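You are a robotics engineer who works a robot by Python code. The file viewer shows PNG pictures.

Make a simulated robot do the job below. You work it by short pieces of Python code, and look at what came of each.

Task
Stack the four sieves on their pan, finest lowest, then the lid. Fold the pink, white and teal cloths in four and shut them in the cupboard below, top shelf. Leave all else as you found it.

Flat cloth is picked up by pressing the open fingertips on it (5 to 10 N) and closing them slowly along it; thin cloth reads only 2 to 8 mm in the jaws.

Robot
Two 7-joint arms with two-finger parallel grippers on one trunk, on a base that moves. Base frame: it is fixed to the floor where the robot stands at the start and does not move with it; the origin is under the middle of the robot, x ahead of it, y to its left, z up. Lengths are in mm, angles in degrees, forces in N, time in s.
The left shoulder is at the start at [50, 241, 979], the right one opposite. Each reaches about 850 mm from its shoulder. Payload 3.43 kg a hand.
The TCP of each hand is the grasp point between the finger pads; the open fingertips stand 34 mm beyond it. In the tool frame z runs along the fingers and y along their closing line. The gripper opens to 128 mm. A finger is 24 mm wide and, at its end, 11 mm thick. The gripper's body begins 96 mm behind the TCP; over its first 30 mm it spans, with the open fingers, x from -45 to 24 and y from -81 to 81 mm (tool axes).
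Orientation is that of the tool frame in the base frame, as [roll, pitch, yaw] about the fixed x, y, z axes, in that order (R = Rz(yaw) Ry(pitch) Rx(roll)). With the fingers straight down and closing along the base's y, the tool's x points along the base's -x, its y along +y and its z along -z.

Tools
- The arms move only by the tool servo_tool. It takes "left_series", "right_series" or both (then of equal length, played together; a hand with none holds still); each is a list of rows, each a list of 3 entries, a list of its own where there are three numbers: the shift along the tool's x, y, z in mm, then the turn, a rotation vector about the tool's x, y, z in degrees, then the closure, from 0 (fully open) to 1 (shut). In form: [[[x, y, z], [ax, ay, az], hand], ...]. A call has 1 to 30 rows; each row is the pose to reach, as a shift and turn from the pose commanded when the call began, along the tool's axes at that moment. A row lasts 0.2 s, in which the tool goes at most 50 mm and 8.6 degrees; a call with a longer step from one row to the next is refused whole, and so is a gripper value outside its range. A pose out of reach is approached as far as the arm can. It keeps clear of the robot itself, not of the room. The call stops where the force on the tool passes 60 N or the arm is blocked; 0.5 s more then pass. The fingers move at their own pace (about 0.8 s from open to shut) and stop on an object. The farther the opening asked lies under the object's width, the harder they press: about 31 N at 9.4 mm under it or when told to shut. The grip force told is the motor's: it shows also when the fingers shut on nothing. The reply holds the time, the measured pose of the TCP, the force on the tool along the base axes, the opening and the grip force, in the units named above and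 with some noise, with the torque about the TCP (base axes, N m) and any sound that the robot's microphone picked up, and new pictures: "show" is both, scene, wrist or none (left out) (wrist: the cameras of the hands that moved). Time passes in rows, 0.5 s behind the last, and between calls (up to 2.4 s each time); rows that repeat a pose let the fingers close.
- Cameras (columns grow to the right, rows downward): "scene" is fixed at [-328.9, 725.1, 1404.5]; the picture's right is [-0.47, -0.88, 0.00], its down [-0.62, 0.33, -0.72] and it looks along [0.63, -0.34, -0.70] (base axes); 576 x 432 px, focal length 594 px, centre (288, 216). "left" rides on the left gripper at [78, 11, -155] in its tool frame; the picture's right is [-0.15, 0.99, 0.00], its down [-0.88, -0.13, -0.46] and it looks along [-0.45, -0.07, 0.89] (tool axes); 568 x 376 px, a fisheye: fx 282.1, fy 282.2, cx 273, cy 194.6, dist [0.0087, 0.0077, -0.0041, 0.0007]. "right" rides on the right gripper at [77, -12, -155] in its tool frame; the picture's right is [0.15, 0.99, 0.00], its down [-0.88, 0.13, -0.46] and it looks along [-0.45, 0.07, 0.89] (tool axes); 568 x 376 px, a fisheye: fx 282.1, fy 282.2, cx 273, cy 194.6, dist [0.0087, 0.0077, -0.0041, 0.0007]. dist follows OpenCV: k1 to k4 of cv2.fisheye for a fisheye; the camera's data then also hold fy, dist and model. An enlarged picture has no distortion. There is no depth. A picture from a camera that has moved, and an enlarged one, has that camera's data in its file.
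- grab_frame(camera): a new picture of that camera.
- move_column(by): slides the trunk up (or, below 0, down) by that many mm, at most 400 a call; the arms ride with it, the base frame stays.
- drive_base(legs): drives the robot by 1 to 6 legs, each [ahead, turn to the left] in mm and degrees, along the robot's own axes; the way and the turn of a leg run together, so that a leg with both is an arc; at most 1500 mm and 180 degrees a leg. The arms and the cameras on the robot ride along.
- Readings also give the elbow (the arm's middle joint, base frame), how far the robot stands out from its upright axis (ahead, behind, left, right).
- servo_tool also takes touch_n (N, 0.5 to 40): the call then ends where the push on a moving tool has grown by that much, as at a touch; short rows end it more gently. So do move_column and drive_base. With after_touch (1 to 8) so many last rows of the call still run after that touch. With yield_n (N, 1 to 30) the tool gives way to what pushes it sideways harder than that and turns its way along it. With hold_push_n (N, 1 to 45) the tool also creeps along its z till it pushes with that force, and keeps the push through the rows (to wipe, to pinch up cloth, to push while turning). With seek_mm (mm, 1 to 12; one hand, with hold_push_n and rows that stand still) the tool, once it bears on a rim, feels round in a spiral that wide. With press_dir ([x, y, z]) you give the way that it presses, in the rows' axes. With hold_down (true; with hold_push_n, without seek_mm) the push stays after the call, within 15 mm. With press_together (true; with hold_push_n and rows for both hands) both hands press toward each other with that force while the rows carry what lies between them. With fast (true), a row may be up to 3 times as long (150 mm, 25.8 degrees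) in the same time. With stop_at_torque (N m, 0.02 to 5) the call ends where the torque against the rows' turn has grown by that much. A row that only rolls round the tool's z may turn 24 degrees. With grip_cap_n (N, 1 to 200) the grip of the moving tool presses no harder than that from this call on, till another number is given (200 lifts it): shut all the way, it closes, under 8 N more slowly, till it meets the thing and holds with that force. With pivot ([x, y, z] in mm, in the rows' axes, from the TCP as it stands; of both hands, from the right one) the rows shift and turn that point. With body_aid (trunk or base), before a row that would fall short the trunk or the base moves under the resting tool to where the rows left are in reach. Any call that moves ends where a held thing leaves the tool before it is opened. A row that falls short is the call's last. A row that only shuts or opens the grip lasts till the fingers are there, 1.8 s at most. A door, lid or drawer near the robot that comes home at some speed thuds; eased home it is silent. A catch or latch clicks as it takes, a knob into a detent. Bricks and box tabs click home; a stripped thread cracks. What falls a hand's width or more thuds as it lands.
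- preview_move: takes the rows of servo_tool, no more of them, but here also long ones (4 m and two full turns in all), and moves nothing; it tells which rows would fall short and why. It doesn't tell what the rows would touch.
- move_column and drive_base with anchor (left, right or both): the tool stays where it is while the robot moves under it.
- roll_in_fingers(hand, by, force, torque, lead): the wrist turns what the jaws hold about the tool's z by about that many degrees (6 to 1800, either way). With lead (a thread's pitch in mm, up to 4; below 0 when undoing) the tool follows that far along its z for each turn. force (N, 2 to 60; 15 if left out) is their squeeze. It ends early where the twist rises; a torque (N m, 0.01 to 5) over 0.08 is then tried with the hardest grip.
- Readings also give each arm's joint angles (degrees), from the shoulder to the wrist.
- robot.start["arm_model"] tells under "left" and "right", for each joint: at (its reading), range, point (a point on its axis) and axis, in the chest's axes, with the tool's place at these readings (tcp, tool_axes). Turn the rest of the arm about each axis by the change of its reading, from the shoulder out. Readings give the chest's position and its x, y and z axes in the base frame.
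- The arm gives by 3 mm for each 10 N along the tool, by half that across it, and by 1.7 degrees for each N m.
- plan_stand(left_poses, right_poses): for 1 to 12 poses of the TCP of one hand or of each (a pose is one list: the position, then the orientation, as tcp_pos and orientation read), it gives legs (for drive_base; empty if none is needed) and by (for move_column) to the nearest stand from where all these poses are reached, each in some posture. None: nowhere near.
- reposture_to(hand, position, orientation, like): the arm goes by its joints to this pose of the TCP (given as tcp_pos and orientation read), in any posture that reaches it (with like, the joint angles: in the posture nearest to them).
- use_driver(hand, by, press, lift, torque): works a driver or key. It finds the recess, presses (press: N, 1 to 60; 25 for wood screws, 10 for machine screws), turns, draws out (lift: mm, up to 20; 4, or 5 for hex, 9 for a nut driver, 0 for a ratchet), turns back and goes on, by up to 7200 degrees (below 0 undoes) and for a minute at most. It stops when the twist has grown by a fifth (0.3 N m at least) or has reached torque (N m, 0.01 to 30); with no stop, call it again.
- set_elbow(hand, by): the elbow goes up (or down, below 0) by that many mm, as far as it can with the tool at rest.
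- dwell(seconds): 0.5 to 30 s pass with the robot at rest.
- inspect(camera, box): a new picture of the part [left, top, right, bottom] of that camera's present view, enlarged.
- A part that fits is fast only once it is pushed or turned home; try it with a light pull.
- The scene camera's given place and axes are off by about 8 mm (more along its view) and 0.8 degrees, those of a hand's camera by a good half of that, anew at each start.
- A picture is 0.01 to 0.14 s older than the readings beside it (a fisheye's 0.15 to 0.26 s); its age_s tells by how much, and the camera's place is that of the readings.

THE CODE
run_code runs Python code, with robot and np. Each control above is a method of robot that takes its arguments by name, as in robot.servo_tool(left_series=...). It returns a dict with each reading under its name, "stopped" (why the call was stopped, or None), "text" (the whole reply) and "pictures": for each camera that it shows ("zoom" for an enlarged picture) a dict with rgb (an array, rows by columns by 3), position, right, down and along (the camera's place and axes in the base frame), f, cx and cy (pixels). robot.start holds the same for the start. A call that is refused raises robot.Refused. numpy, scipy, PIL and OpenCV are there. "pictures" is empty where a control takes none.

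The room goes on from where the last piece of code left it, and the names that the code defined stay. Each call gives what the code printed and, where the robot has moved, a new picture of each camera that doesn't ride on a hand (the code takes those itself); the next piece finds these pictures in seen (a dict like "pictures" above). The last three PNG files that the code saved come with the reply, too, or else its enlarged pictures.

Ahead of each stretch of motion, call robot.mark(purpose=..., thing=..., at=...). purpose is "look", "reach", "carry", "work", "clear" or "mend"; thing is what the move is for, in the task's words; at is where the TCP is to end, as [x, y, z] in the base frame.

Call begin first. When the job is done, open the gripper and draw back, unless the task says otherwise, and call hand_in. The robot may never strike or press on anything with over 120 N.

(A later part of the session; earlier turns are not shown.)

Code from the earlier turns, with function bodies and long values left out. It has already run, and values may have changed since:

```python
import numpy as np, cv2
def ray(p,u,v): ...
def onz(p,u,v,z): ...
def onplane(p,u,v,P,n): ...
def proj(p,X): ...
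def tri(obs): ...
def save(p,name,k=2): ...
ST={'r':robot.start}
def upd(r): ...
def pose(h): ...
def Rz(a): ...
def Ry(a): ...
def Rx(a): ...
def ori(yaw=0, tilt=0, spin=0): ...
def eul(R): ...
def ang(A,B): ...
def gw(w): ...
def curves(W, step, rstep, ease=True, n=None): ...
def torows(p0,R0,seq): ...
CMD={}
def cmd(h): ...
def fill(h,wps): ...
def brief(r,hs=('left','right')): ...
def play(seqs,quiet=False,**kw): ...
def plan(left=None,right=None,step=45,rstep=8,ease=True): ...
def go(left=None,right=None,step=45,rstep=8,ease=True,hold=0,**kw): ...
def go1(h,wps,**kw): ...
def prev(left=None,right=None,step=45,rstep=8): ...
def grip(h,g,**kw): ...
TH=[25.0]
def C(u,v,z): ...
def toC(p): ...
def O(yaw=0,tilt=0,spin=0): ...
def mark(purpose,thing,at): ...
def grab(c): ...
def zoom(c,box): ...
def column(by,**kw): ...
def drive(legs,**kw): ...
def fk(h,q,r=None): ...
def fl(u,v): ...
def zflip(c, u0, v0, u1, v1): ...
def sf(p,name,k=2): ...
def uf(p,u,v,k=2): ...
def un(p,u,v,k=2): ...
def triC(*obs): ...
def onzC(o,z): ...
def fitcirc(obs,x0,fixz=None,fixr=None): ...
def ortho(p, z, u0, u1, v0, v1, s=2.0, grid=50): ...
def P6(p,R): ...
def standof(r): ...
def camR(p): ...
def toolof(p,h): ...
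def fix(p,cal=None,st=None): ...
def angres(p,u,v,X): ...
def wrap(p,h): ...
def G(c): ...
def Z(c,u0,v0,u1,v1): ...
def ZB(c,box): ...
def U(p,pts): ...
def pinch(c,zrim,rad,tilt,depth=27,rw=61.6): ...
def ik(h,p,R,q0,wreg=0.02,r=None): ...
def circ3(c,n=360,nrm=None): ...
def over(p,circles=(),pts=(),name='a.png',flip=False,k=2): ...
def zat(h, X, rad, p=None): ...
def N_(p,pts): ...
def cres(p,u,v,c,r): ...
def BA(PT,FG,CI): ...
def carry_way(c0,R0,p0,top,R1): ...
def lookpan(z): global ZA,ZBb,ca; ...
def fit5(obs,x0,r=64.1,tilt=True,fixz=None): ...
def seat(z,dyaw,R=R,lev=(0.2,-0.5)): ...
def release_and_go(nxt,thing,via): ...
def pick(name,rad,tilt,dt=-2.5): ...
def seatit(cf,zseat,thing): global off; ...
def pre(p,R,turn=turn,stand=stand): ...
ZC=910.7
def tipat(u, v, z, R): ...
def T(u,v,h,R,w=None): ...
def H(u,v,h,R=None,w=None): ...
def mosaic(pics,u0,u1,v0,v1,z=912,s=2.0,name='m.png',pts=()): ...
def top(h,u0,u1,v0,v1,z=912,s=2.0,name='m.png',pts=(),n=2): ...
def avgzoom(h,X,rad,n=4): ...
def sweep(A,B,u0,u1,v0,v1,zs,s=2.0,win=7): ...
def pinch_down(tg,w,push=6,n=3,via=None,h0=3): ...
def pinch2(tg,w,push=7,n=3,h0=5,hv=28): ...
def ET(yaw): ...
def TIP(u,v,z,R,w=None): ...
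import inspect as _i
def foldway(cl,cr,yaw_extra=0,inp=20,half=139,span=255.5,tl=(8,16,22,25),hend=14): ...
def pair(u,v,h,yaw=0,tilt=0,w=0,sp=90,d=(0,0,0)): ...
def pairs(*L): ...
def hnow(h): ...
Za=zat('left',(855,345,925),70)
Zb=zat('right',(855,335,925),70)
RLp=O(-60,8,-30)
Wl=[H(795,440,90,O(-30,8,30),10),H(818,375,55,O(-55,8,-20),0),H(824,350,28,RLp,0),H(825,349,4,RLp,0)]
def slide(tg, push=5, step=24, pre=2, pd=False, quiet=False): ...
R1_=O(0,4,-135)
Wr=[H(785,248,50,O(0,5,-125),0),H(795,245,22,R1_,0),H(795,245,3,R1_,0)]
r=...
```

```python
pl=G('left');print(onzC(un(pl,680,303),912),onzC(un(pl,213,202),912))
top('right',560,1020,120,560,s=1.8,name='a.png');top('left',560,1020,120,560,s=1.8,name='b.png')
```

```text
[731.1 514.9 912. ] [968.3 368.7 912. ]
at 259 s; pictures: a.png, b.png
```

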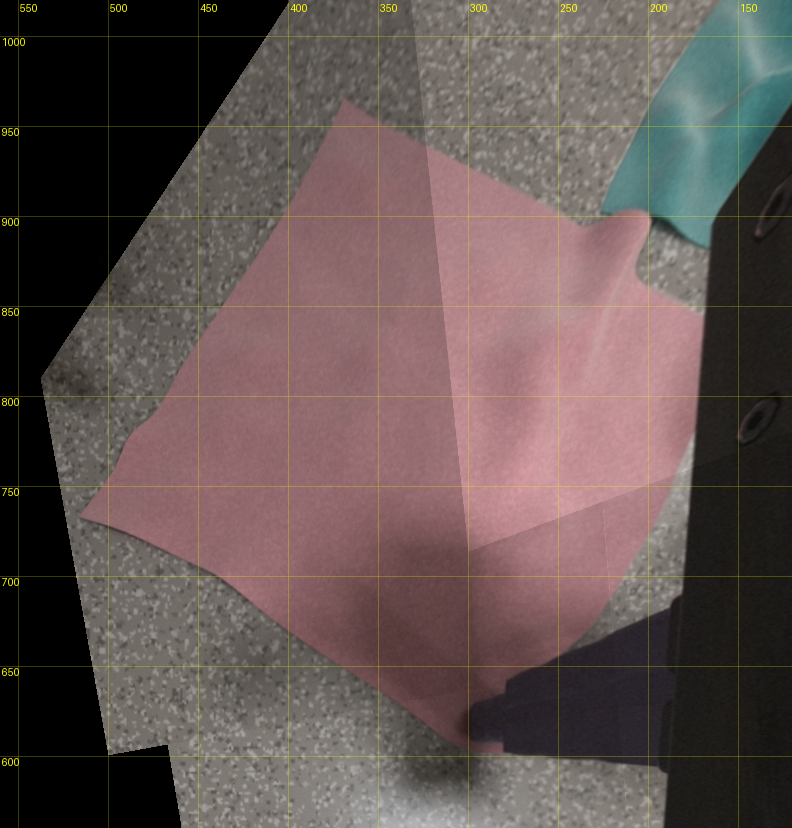

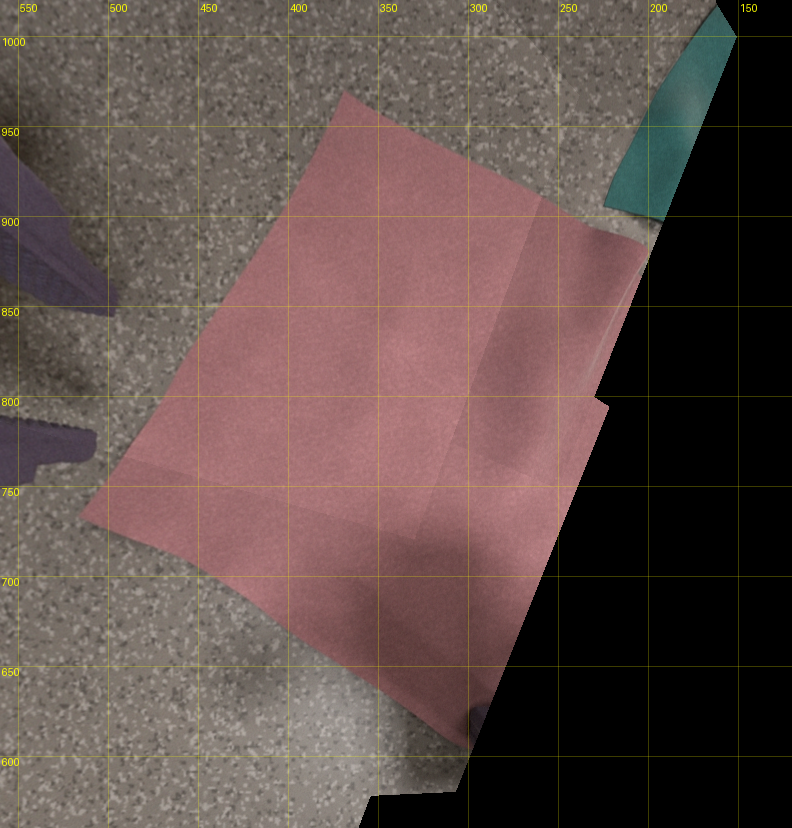

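```python
RLp=O(-30,3,70)
Wl=[H(745,492,45,O(-25,4,75),5),H(737,495,20,RLp,0),H(737,495,3,RLp,0)]
r=prev(left=Wl)
if 'every row' in r['text']:
    mark('reach','pink cloth',Wl[-1][0])
    r=go(left=Wl,step=32,quiet=True)
    RRs=O(0,2,-90)
    r=prev(left=[H(650,545,2,O(-15,3,70)),H(537,574,2,O(0,2,70))],right=[H(585,312,2,O(0,3,-90)),H(537,332,2,RRs)])
    if 'every row' in r['text']:
        mark('work','pink cloth',H(537,574,2,O(0,2,70))[0])
        r=slide({'left':[(650,545,O(-15,3,70)),(537,574,O(0,2,70))],'right':[(585,312,O(0,3,-90)),(537,332,RRs)]})
        save(G('left'),'a.png',2);save(G('right'),'b.png',2)
```

```text
7 rows: every row is in reach
7 rows: every row is in reach
  left uvz [537.1 573.8 946. ] ori [-177.4, 0.8, -85.3] F [0.8, -0.6, 7.3] w 0.0 gf 24.0 q [69, 34, -79, 127, 72, -99, 159] elb [ 507.  871. 1137.]
  right uvz [535.2 331.2 945.5] ori [177.8, 0.0, 114.6] F [4.5, -1.5, 5.0] w 0.0 gf 24.2 q [70, 42, -80, 131, -105, 96, -3] elb [ 490.   34. 1153.]
  > left joints allow a turn about the tool's z of: [330.0, -20.0]
  > right joints allow a turn about the tool's z of: [180.0, -170.0]
at 263 s; pictures: scene, a.png, b.png
```

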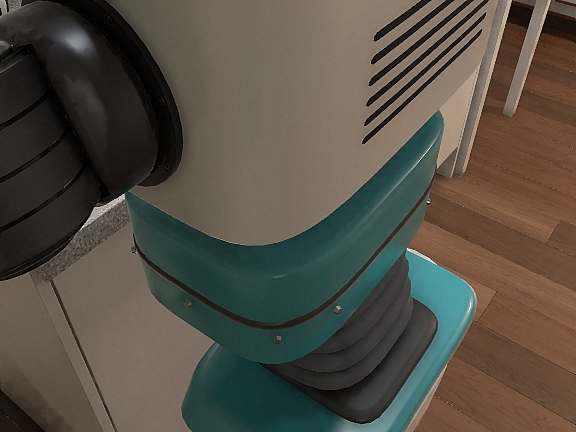

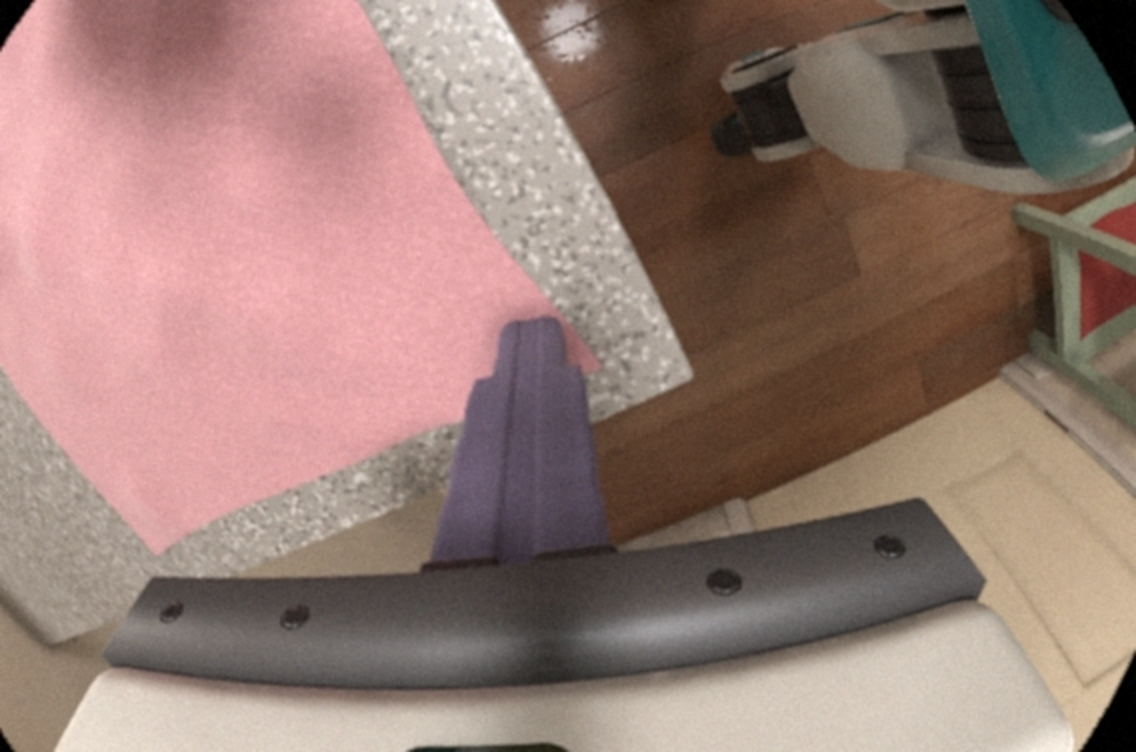

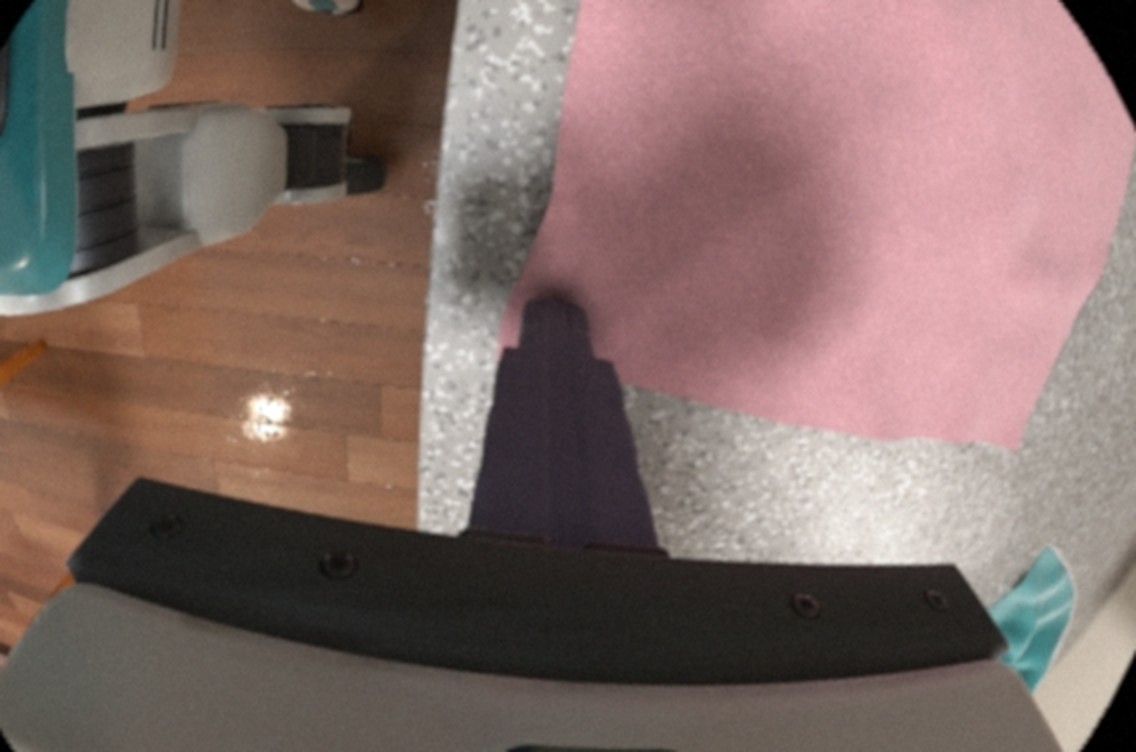

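```python
RLi=O(-90,3,180);RRi=O(90,3,-180)
Wl=[H(540,574,28,O(0,2,70),0),H(600,572,75,O(-30,3,108),45),H(660,568,85,RLi,84)]
Wr=[H(540,332,28,RRs,0),H(600,330,75,RRs,45),H(660,328,85,RRi,84)]
r=prev(left=Wl,right=Wr)
if 'every row' in r['text']:
    mark('reach','pink cloth',Wl[-1][0])
    r=go(left=Wl,right=Wr,step=35)
    top('left',490,840,430,630,s=2.5,name='a.png');top('right',490,840,270,470,s=2.5,name='b.png')
```

```text
6 rows: every row is in reach
  left uvz [ 659.1  569.9 1023.8] ori [179.1, -2.6, -65.0] F [-0.3, 0.3, -4.2] w 84.3 gf 0.1 q [81, 28, -73, 98, 86, -101, 158] elb [ 535.  845. 1192.]
  right uvz [ 660.3  327.2 1027.7] ori [-179.7, -3.1, 115.2] F [1.7, -1.8, 1.3] w 83.7 gf 0.0 q [81, 37, -72, 102, -92, 101, -25] elb [ 519.   59. 1194.]
  > left joints allow a turn about the tool's z of: [330.0, -10.0]
  > right joints allow a turn about the tool's z of: [200.0, -140.0]
at 265 s; pictures: scene, a.png, b.png
```

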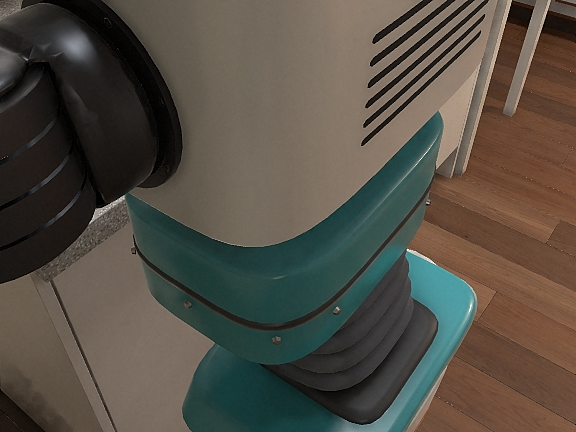

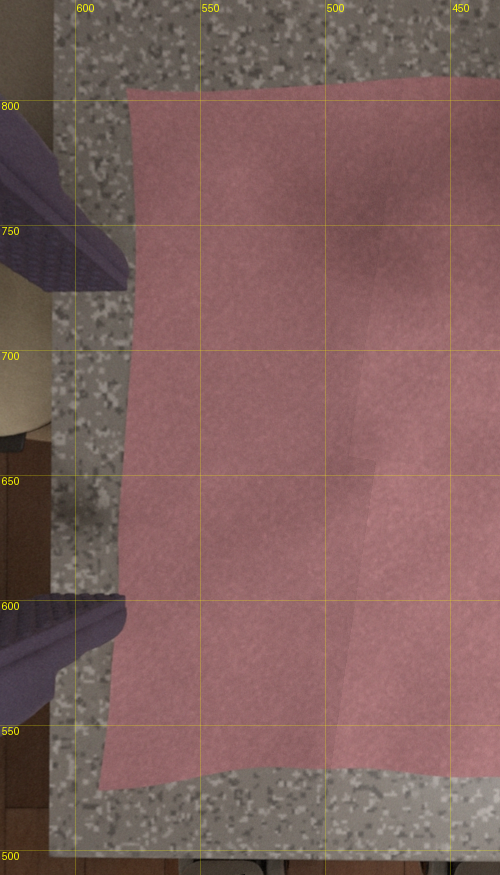

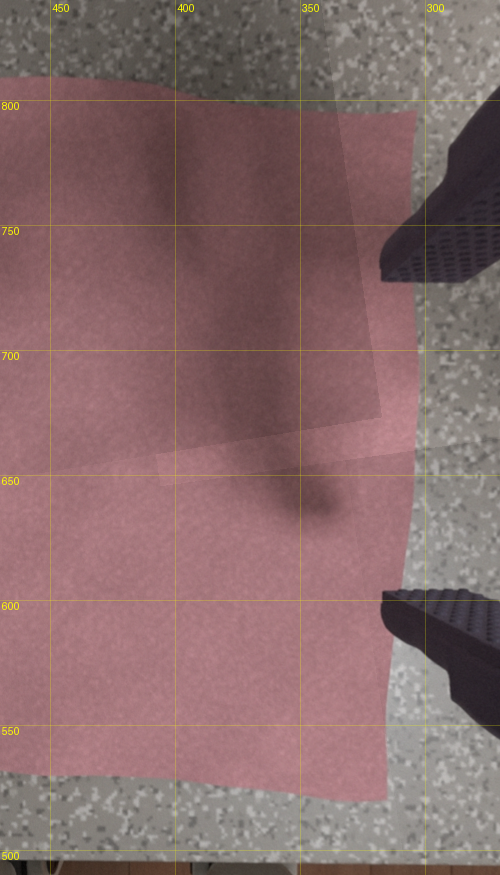

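```python
def wpinch(tg,W,push=7,n=6,via=None,h0=5,pre=3):
    go(**{h:(via[h] if via else [])+[H(u,v,26,R,W),H(u,v,h0,R,W)] for h,(u,v,R) in tg.items()},step=30,quiet=True)
    S={h:[(*cmd(h),gw(W))]*pre+[(*cmd(h),gw(W*(1-(i+1)/n))) for i in range(n)]+[(*cmd(h),1.0)] for h in tg}
    r=play(S,hold_push_n=push)
    for h in tg:
        p,R=pose(h);CMD[h]=(p+R[:,2]*0.3*push,R)
    return r
RLi=O(-92,3,180);RRi=O(88,3,-180)
mark('reach','pink cloth',H(665,556,3,RLi)[0])
r=wpinch({'left':(665,556,RLi),'right':(659,328,RRi)},72,h0=4)
top('left',490,840,430,630,s=2.5,name='a.png');top('right',490,840,270,470,s=2.5,name='b.png');save(G('left'),'c.png',2)
```

```text
left uvz [663.5 557.3 946.4] ori [179.8, -2.9, -67.0] F [-0.8, -1.7, 7.3] w 5.0 gf 4.7 q [73, 27, -77, 96, 77, -93, 155] elb [ 531.  837. 1153.]
  right uvz [658.1 328.1 945.8] ori [-179.8, -3.3, 113.5] F [1.8, -1.8, 7.1] w 3.1 gf 3.7 q [72, 37, -76, 103, -101, 92, -25] elb [ 508.   56. 1156.]
  > left joints allow a turn about the tool's z of: [320.0, -20.0]
  > right joints allow a turn about the tool's z of: [200.0, -140.0]
at 276 s; pictures: scene, a.png, b.png, c.png
```

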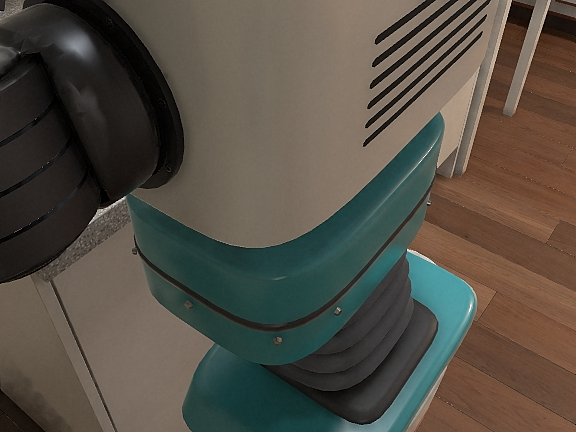

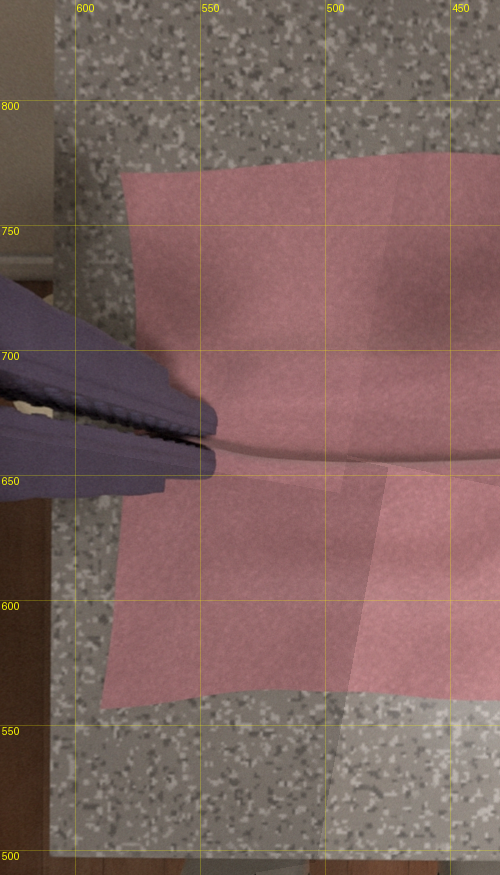

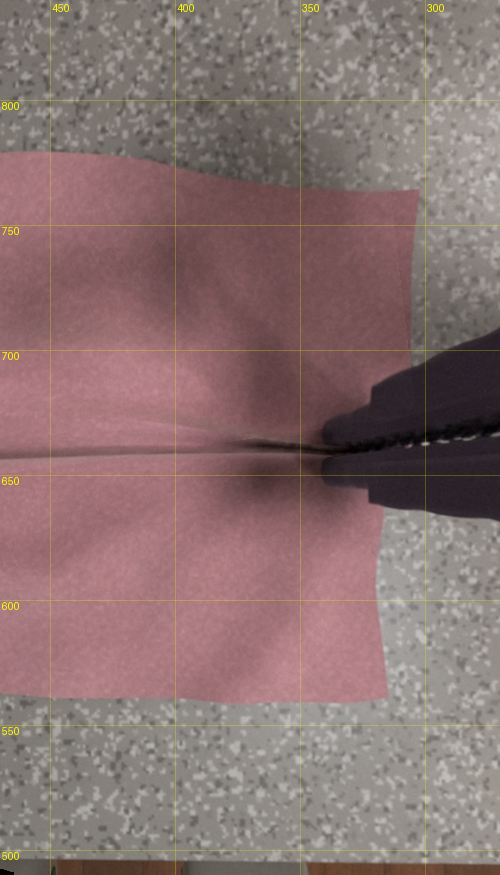

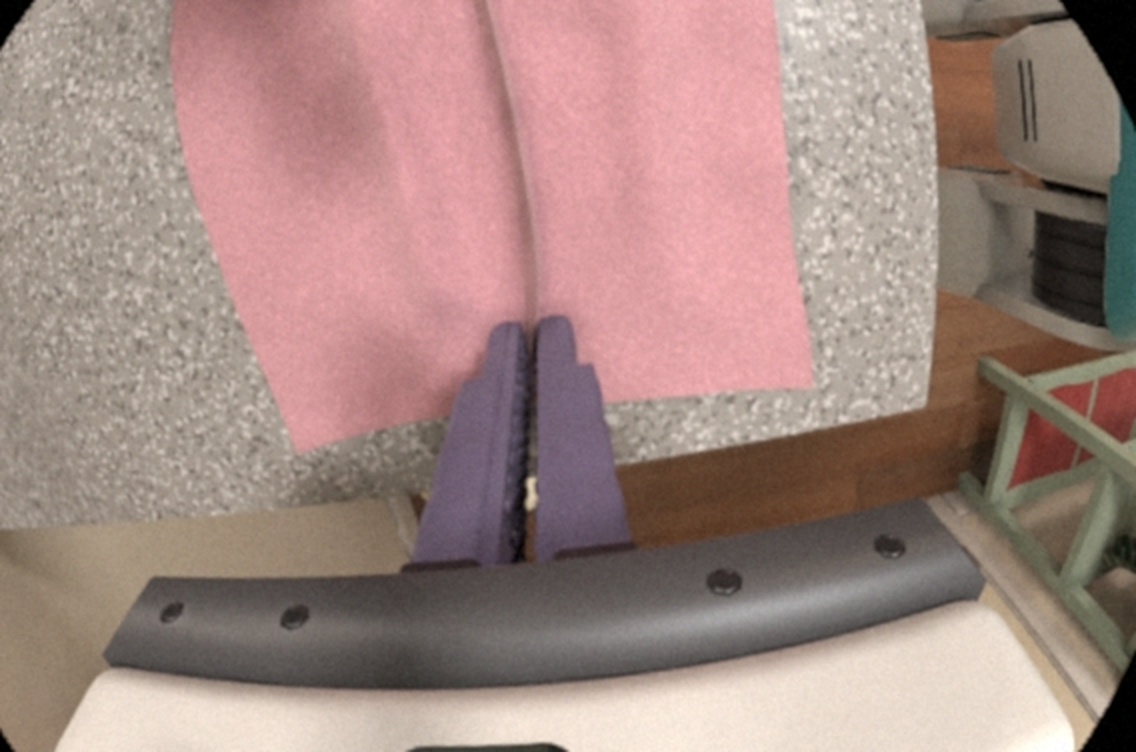

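```python
def two(u,h,tilt,w=0,vl=556,vr=328,du=3):
    return {'left':H(u+du,vl,h,Rz(TH[0])@Ry(-tilt)@Rz(-TH[0])@RLi,w),'right':H(u-du,vr,h,Rz(TH[0])@Ry(-tilt)@Rz(-TH[0])@RRi,w)}
def twos(*L,**k):
    P=[two(*a,**k) for a in L];return {h:[p[h] for p in P] for h in('left','right')}
A1=twos((662,12,0),(668,70,0),(705,122,5),(748,124,12))
A2=twos((726,94,16),(688,62,20),(652,32,23),(624,13,25))
r=prev(left=A1['left']+A2['left'],right=A1['right']+A2['right'])
if 'every row' in r['text']:
    mark('work','pink cloth',A2['right'][-1][0])
    S=plan(**A1,step=32)
    for h in S: S[h]=[A1[h][0]]*2+S[h][1:]
    r=play(S)
    save(G('left'),'a.png',2);save(G('right'),'b.png',2)
```

```text
10 rows: every row is in reach
  left uvz [ 745.   559.4 1064.4] ori [-168.5, -2.4, -67.6] F [0.0, -0.8, -4.5] w 2.2 gf 30.8 q [86, 23, -72, 87, 77, -97, 148] elb [ 548.  819. 1216.]
  right uvz [ 739.2  326.1 1066.8] ori [168.4, -2.9, 113.3] F [1.6, -1.4, 1.6] w 3.1 gf 4.5 q [85, 33, -71, 94, -101, 98, -29] elb [ 531.   76. 1214.]
  > left joints allow a turn about the tool's z of: [320.0, -20.0]
  > right joints allow a turn about the tool's z of: [200.0, -140.0]
at 279 s; pictures: scene, a.png, b.png
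```

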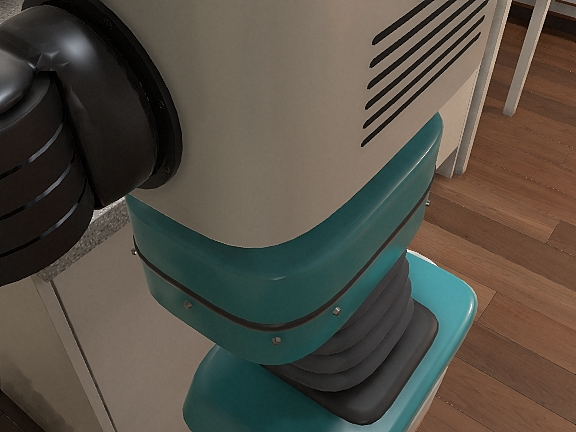

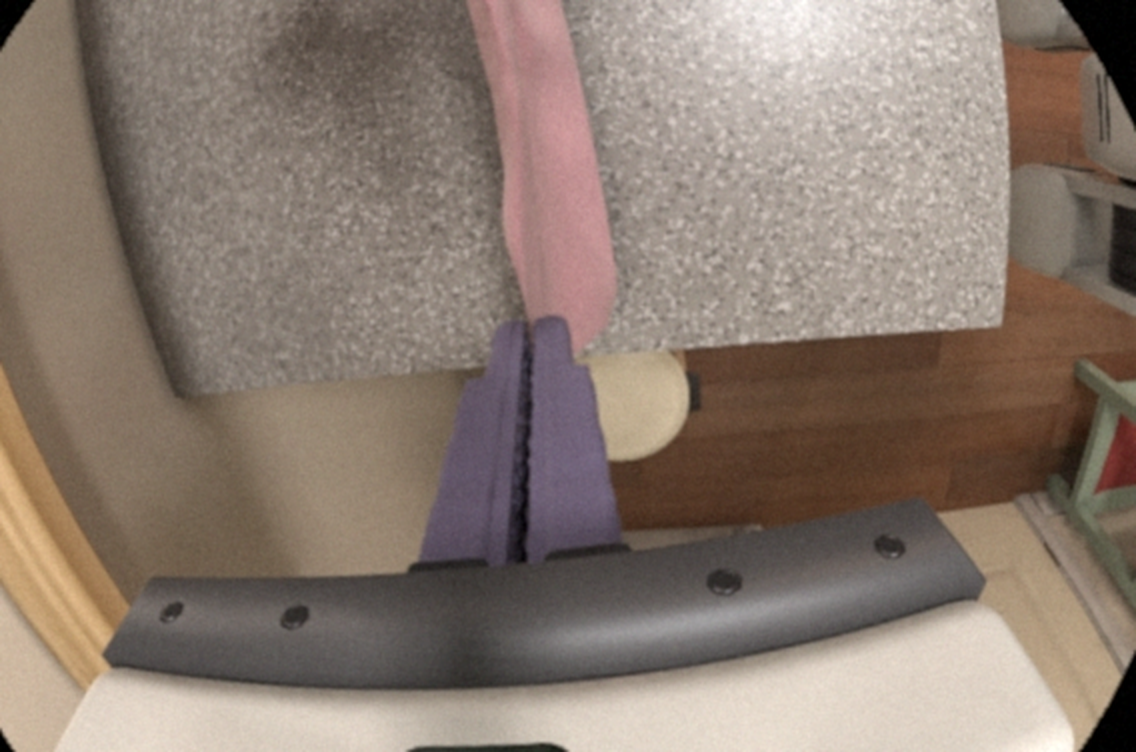

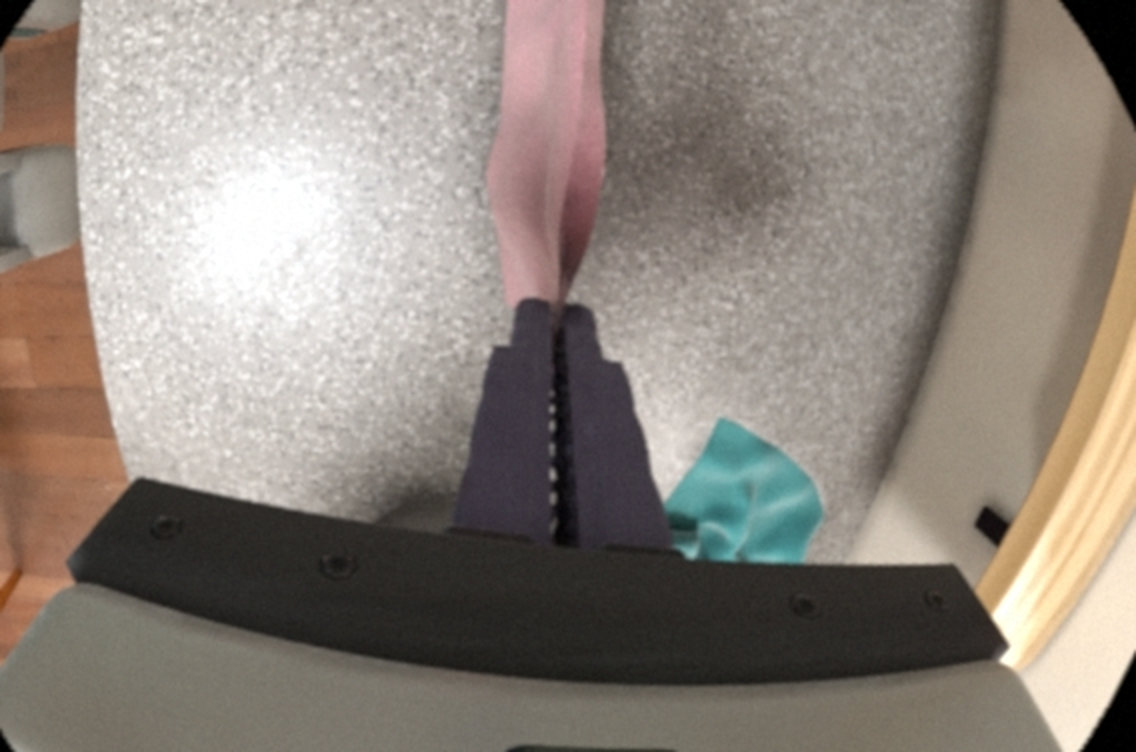

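```python
A2=twos((728,102,16),(690,70,20),(650,35,23),(620,13,25))
r=prev(**A2)
if 'every row' in r['text']:
    r=go(**A2,step=20)
    top('left',540,800,420,620,s=2.5,name='a.png');top('right',540,800,270,470,s=2.5,name='b.png')
```

```text
6 rows: every row is in reach
  left uvz [609.2 558.9 954.9] ori [-155.1, -1.7, -68.0] F [1.1, 1.3, 1.7] w 2.2 gf 31.0 q [60, 32, -73, 129, 44, -101, 172] elb [ 496.  862. 1098.]
  right uvz [602.7 324.9 953.9] ori [155.2, -3.5, 114.4] F [3.5, -0.2, 2.6] w 3.1 gf 3.8 q [68, 47, -82, 136, -130, 90, -2] elb [ 472.   15. 1149.]
  > left joints allow a turn about the tool's z of: [360.0, -20.0]
  > right joints allow a turn about the tool's z of: [200.0, -200.0]
at 281 s; pictures: scene, a.png, b.png
```

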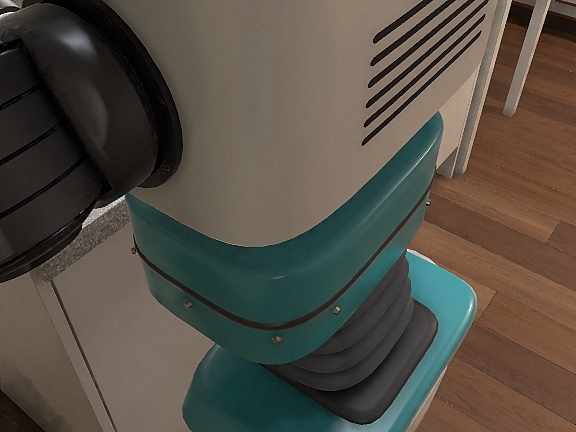

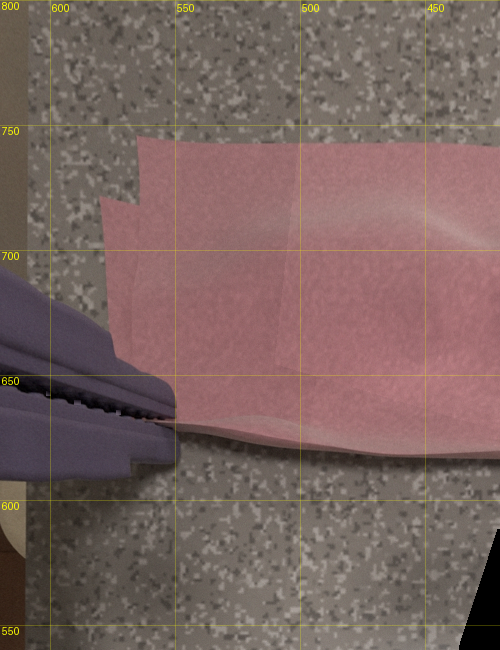

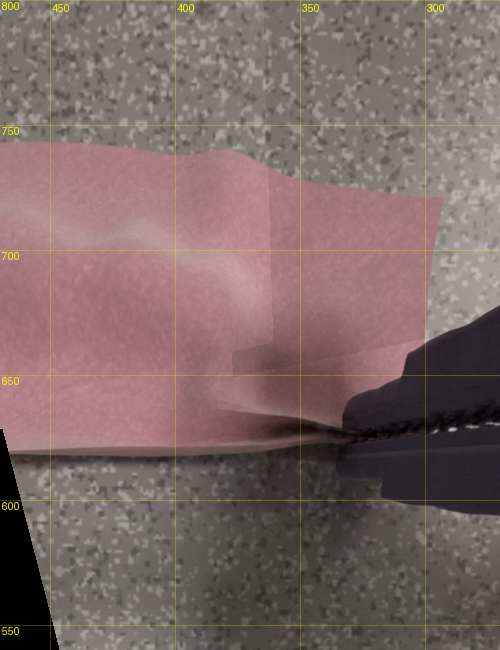

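```python
A=avgzoom('left',(700,470,920),110) if False else None
Za=zat('left',(690,480,920),110);Zb=zat('right',(690,400,920),110)
save(Za,'a.png',2);save(Zb,'b.png',2)
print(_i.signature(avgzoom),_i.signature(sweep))
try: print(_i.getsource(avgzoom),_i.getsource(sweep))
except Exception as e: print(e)
```

```text
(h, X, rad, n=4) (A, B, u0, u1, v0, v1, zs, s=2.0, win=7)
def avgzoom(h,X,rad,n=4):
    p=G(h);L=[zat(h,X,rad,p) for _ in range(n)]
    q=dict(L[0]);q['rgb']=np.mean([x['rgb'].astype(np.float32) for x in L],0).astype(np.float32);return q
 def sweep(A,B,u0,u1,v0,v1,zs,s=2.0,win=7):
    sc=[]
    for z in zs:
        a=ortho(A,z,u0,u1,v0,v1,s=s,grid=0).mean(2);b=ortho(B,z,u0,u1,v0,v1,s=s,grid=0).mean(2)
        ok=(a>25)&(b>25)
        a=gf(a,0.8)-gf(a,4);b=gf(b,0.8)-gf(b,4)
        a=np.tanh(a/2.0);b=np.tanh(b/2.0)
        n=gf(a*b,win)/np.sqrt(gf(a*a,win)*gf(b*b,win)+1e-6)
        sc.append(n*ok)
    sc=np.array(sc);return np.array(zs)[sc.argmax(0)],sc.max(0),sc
at 281 s; pictures: a.png, b.png
```

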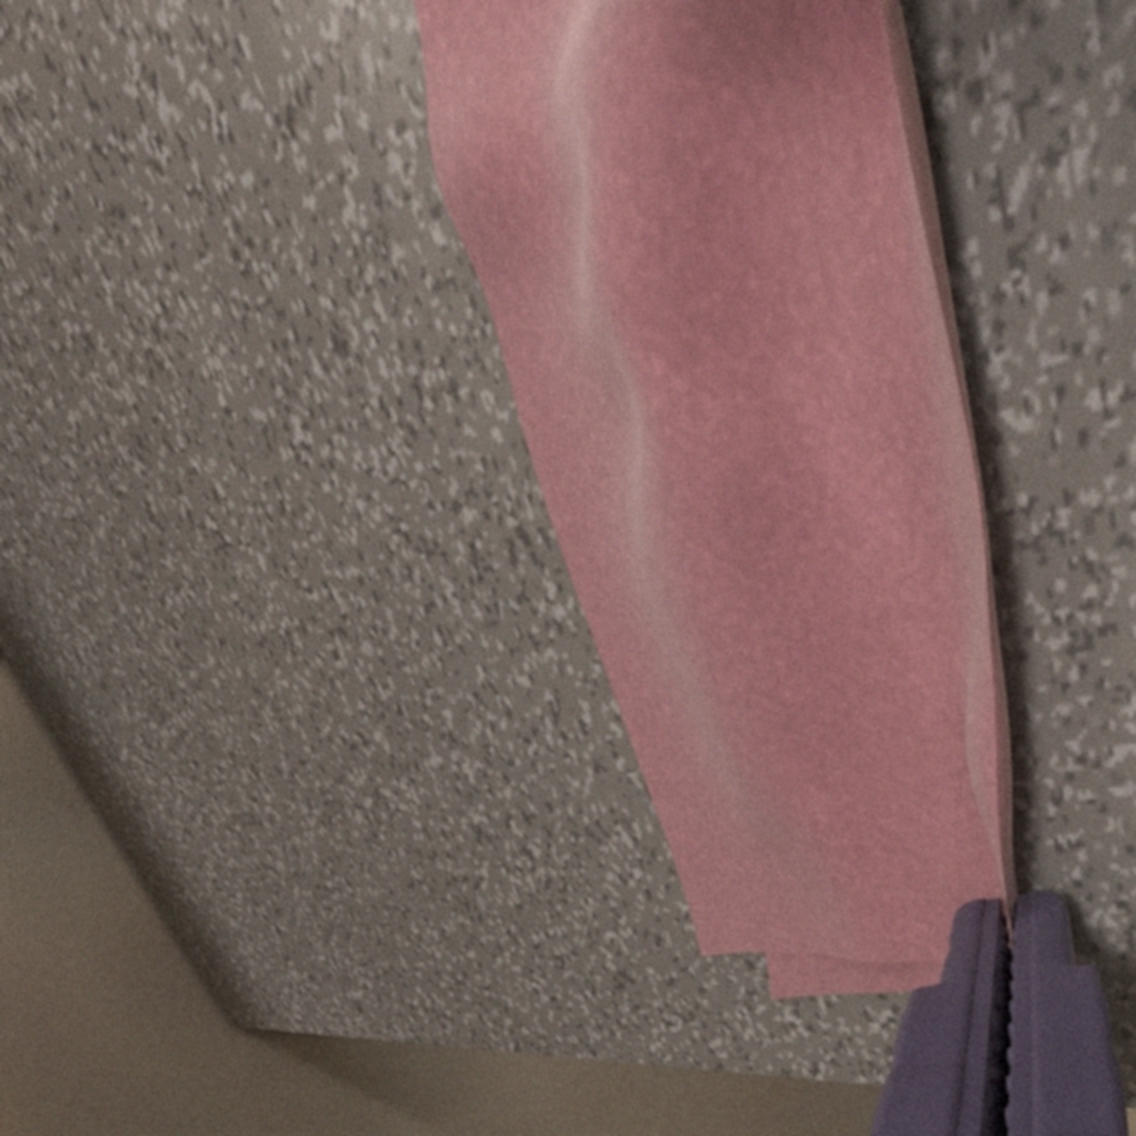

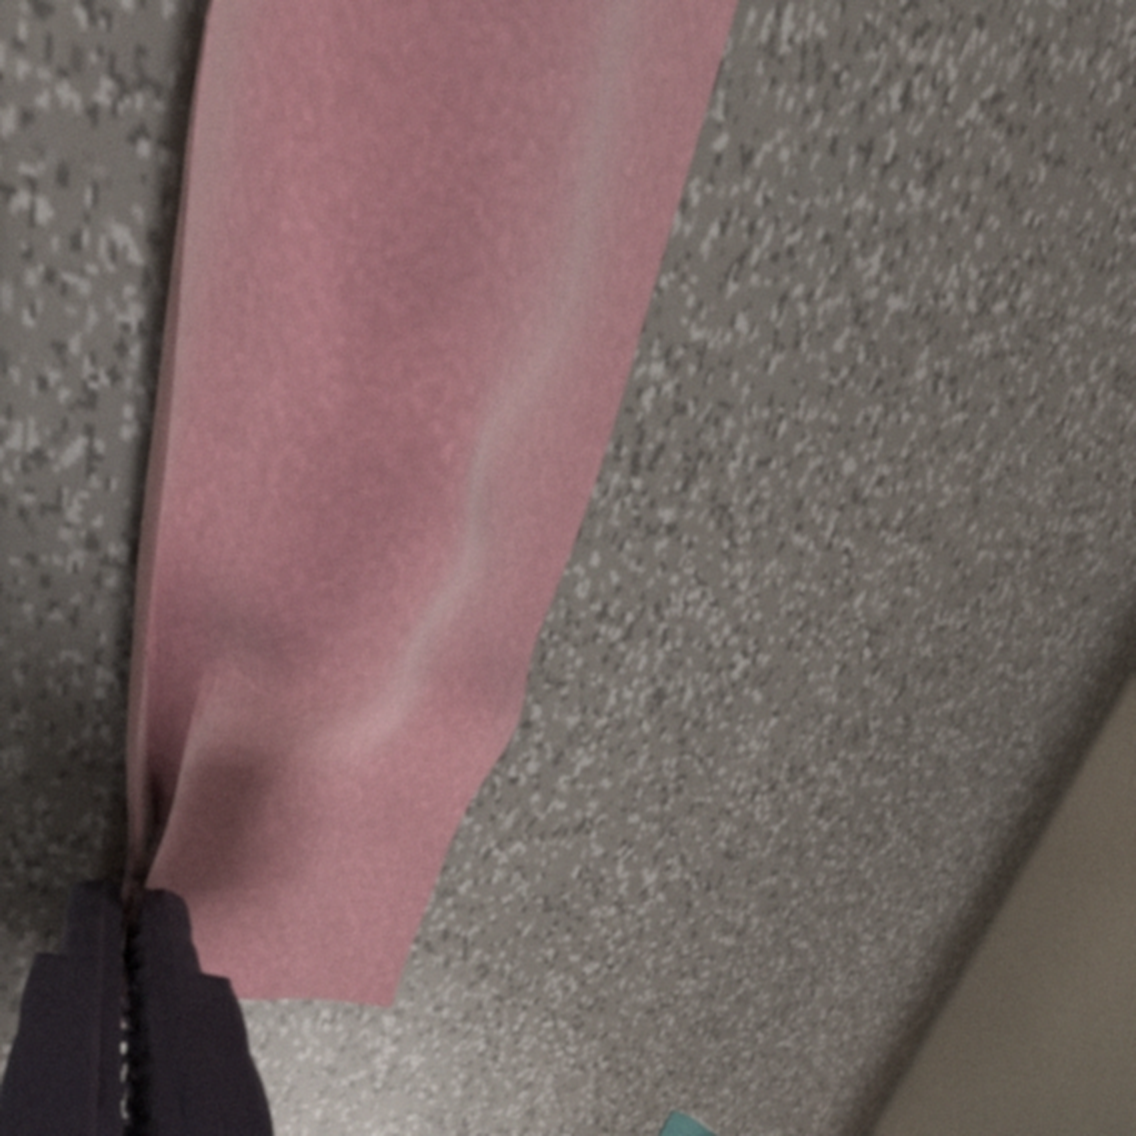

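```python
A=avgzoom('left',(690,440,920),90);B=avgzoom('right',(690,440,920),90)
zs=np.arange(910,952,1.5)
hm,cf_,sc=sweep(A,B,620,760,380,500,zs,s=2.0,win=7)
print(hm.shape)
for j in range(20,240,40):
    print('v',500-j/2,[ (int(hm[i,j]-ZC) if cf_[i,j]>0.25 else None) for i in range(10,280,15)])
print([760-i/2 for i in range(10,280,15)])
```

```text
(280, 240)
v 490.0 [0, 0, 0, 2, 2, 23, 26, 33, 5, 17, 5, 27, None, None, None, None, None, None]
v 470.0 [0, 0, 0, 2, 15, 20, 26, 38, 39, 20, 18, 18, None, None, None, None, None, None]
v 450.0 [0, 0, 0, 2, 2, 5, 27, 11, 38, None, 21, 8, 18, 14, 9, 6, None, 0]
v 430.0 [0, 0, 0, 2, 2, 3, 5, 6, 9, 0, 23, 23, 18, None, 8, 8, None, 29]
v 410.0 [0, 0, 0, 2, 2, 3, 5, 8, 12, 14, None, 23, 23, 17, None, 9, 2, 3]
v 390.0 [0, 0, 2, 3, 6, 8, 6, 8, 8, 11, 12, 23, 21, 21, None, None, None, None]
[755.0, 747.5, 740.0, 732.5, 725.0, 717.5, 710.0, 702.5, 695.0, 687.5, 680.0, 672.5, 665.0, 657.5, 650.0, 642.5, 635.0, 627.5]
at 281 s; pictures: 682_zoom.png, 683_zoom.png, 684_zoom.png
```

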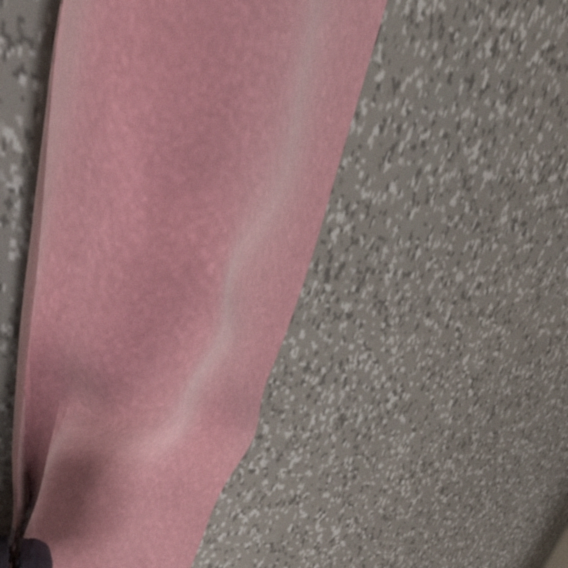

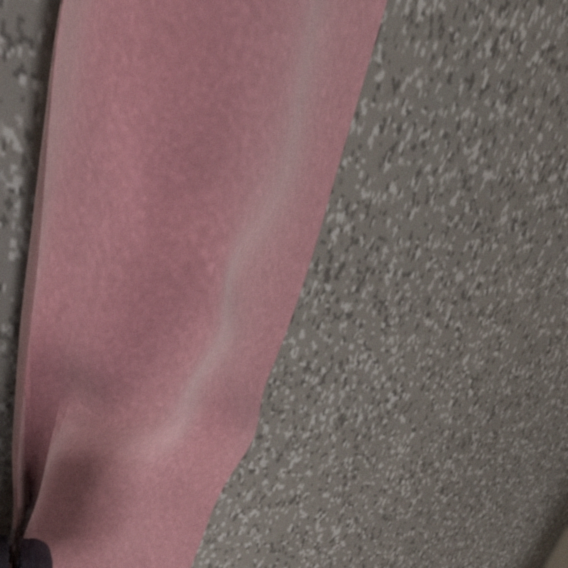

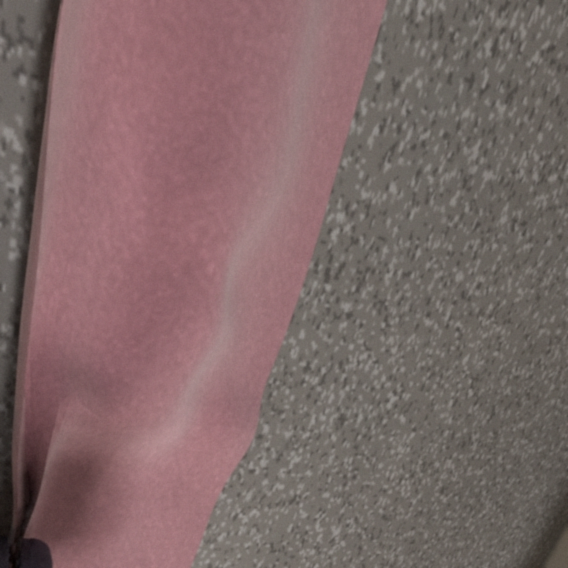

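```python
B1=twos((640,65,16),(640,128,6),(560,134,-6),(466,124,-16))
B2=twos((462,88,-18),(515,64,-21),(580,33,-24),(634,13,-26))
r=prev(left=B1['left']+B2['left'],right=B1['right']+B2['right'])
print(ST['r']['stands out'])
```

```text
14 rows: every row is in reach
[430.0, 280.0, 450.0, 520.0]
at 281 s; pictures: scene
```

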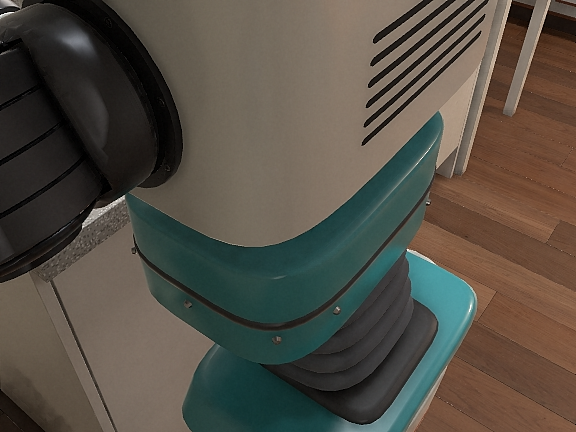

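```python
mark('mend','pink cloth',B2['right'][-1][0])
r=go(**B1,step=34)
save(G('left'),'a.png',2);save(G('right'),'b.png',2)
```

```text
left uvz [ 479.1  558.3 1065.4] ori [163.4, -3.3, -65.9] F [-0.5, -1.3, -5.7] w 2.2 gf 30.6 q [112, 33, -99, 122, 123, -81, 172] elb [ 508.  867. 1325.]
  right uvz [ 472.9  326.1 1067.2] ori [-163.8, -2.2, 112.0] F [2.1, -1.0, 0.0] w 3.1 gf 3.4 q [88, 45, -73, 129, -64, 100, 1] elb [ 495.   24. 1226.]
  > left joints allow a turn about the tool's z of: [360.0, -30.0]
  > right joints allow a turn about the tool's z of: [180.0, -180.0]
at 285 s; pictures: scene, a.png, b.png
```

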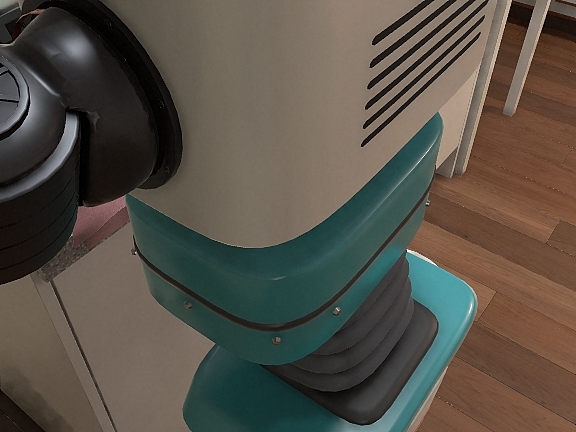

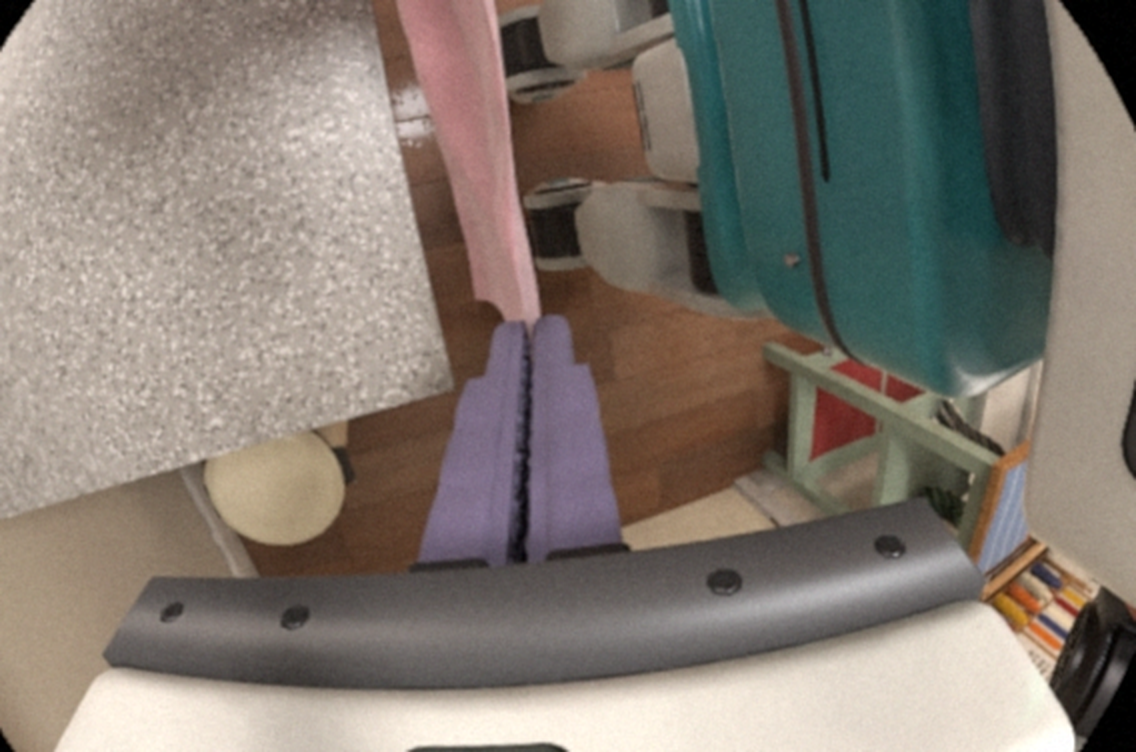

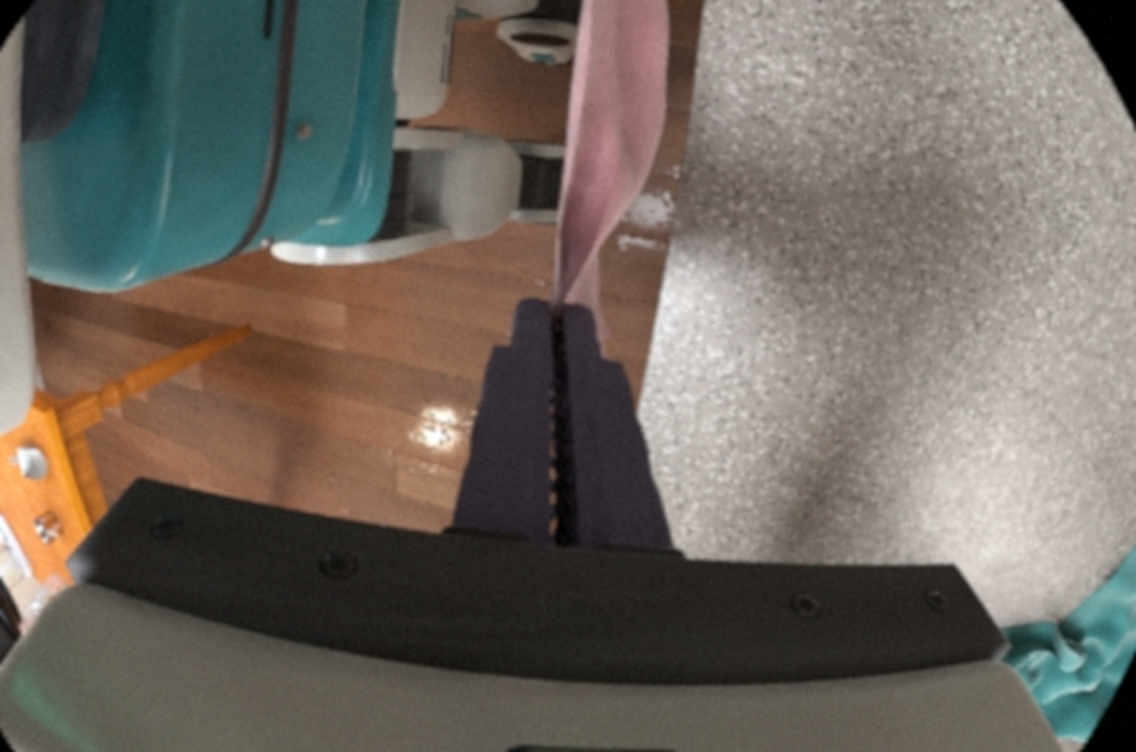

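```python
B2=twos((460,84,-18),(515,62,-21),(580,33,-24),(640,13,-26))
r=prev(**B2)
if 'every row' in r['text']:
    mark('work','pink cloth',B2['right'][-1][0])
    r=go(**B2,step=24)
    top('left',480,740,420,620,s=2.5,name='a.png');top('right',480,740,270,470,s=2.5,name='b.png')
```

```text
7 rows: every row is in reach
  left uvz [657.5 558.9 951.4] ori [153.4, -3.3, -65.5] F [-0.7, -1.3, -2.6] w 2.2 gf 30.7 q [91, 16, -105, 67, 119, -91, 136] elb [ 559.  781. 1231.]
  right uvz [652.  325.4 953. ] ori [-153.9, -1.6, 111.8] F [2.1, -2.2, 1.1] w 3.1 gf 4.3 q [78, 27, -82, 75, -78, 104, -36] elb [ 540.  105. 1173.]
  > left joints allow a turn about the tool's z of: [310.0, -40.0]
  > right joints allow a turn about the tool's z of: [210.0, -130.0]
at 288 s; pictures: scene, a.png, b.png
```

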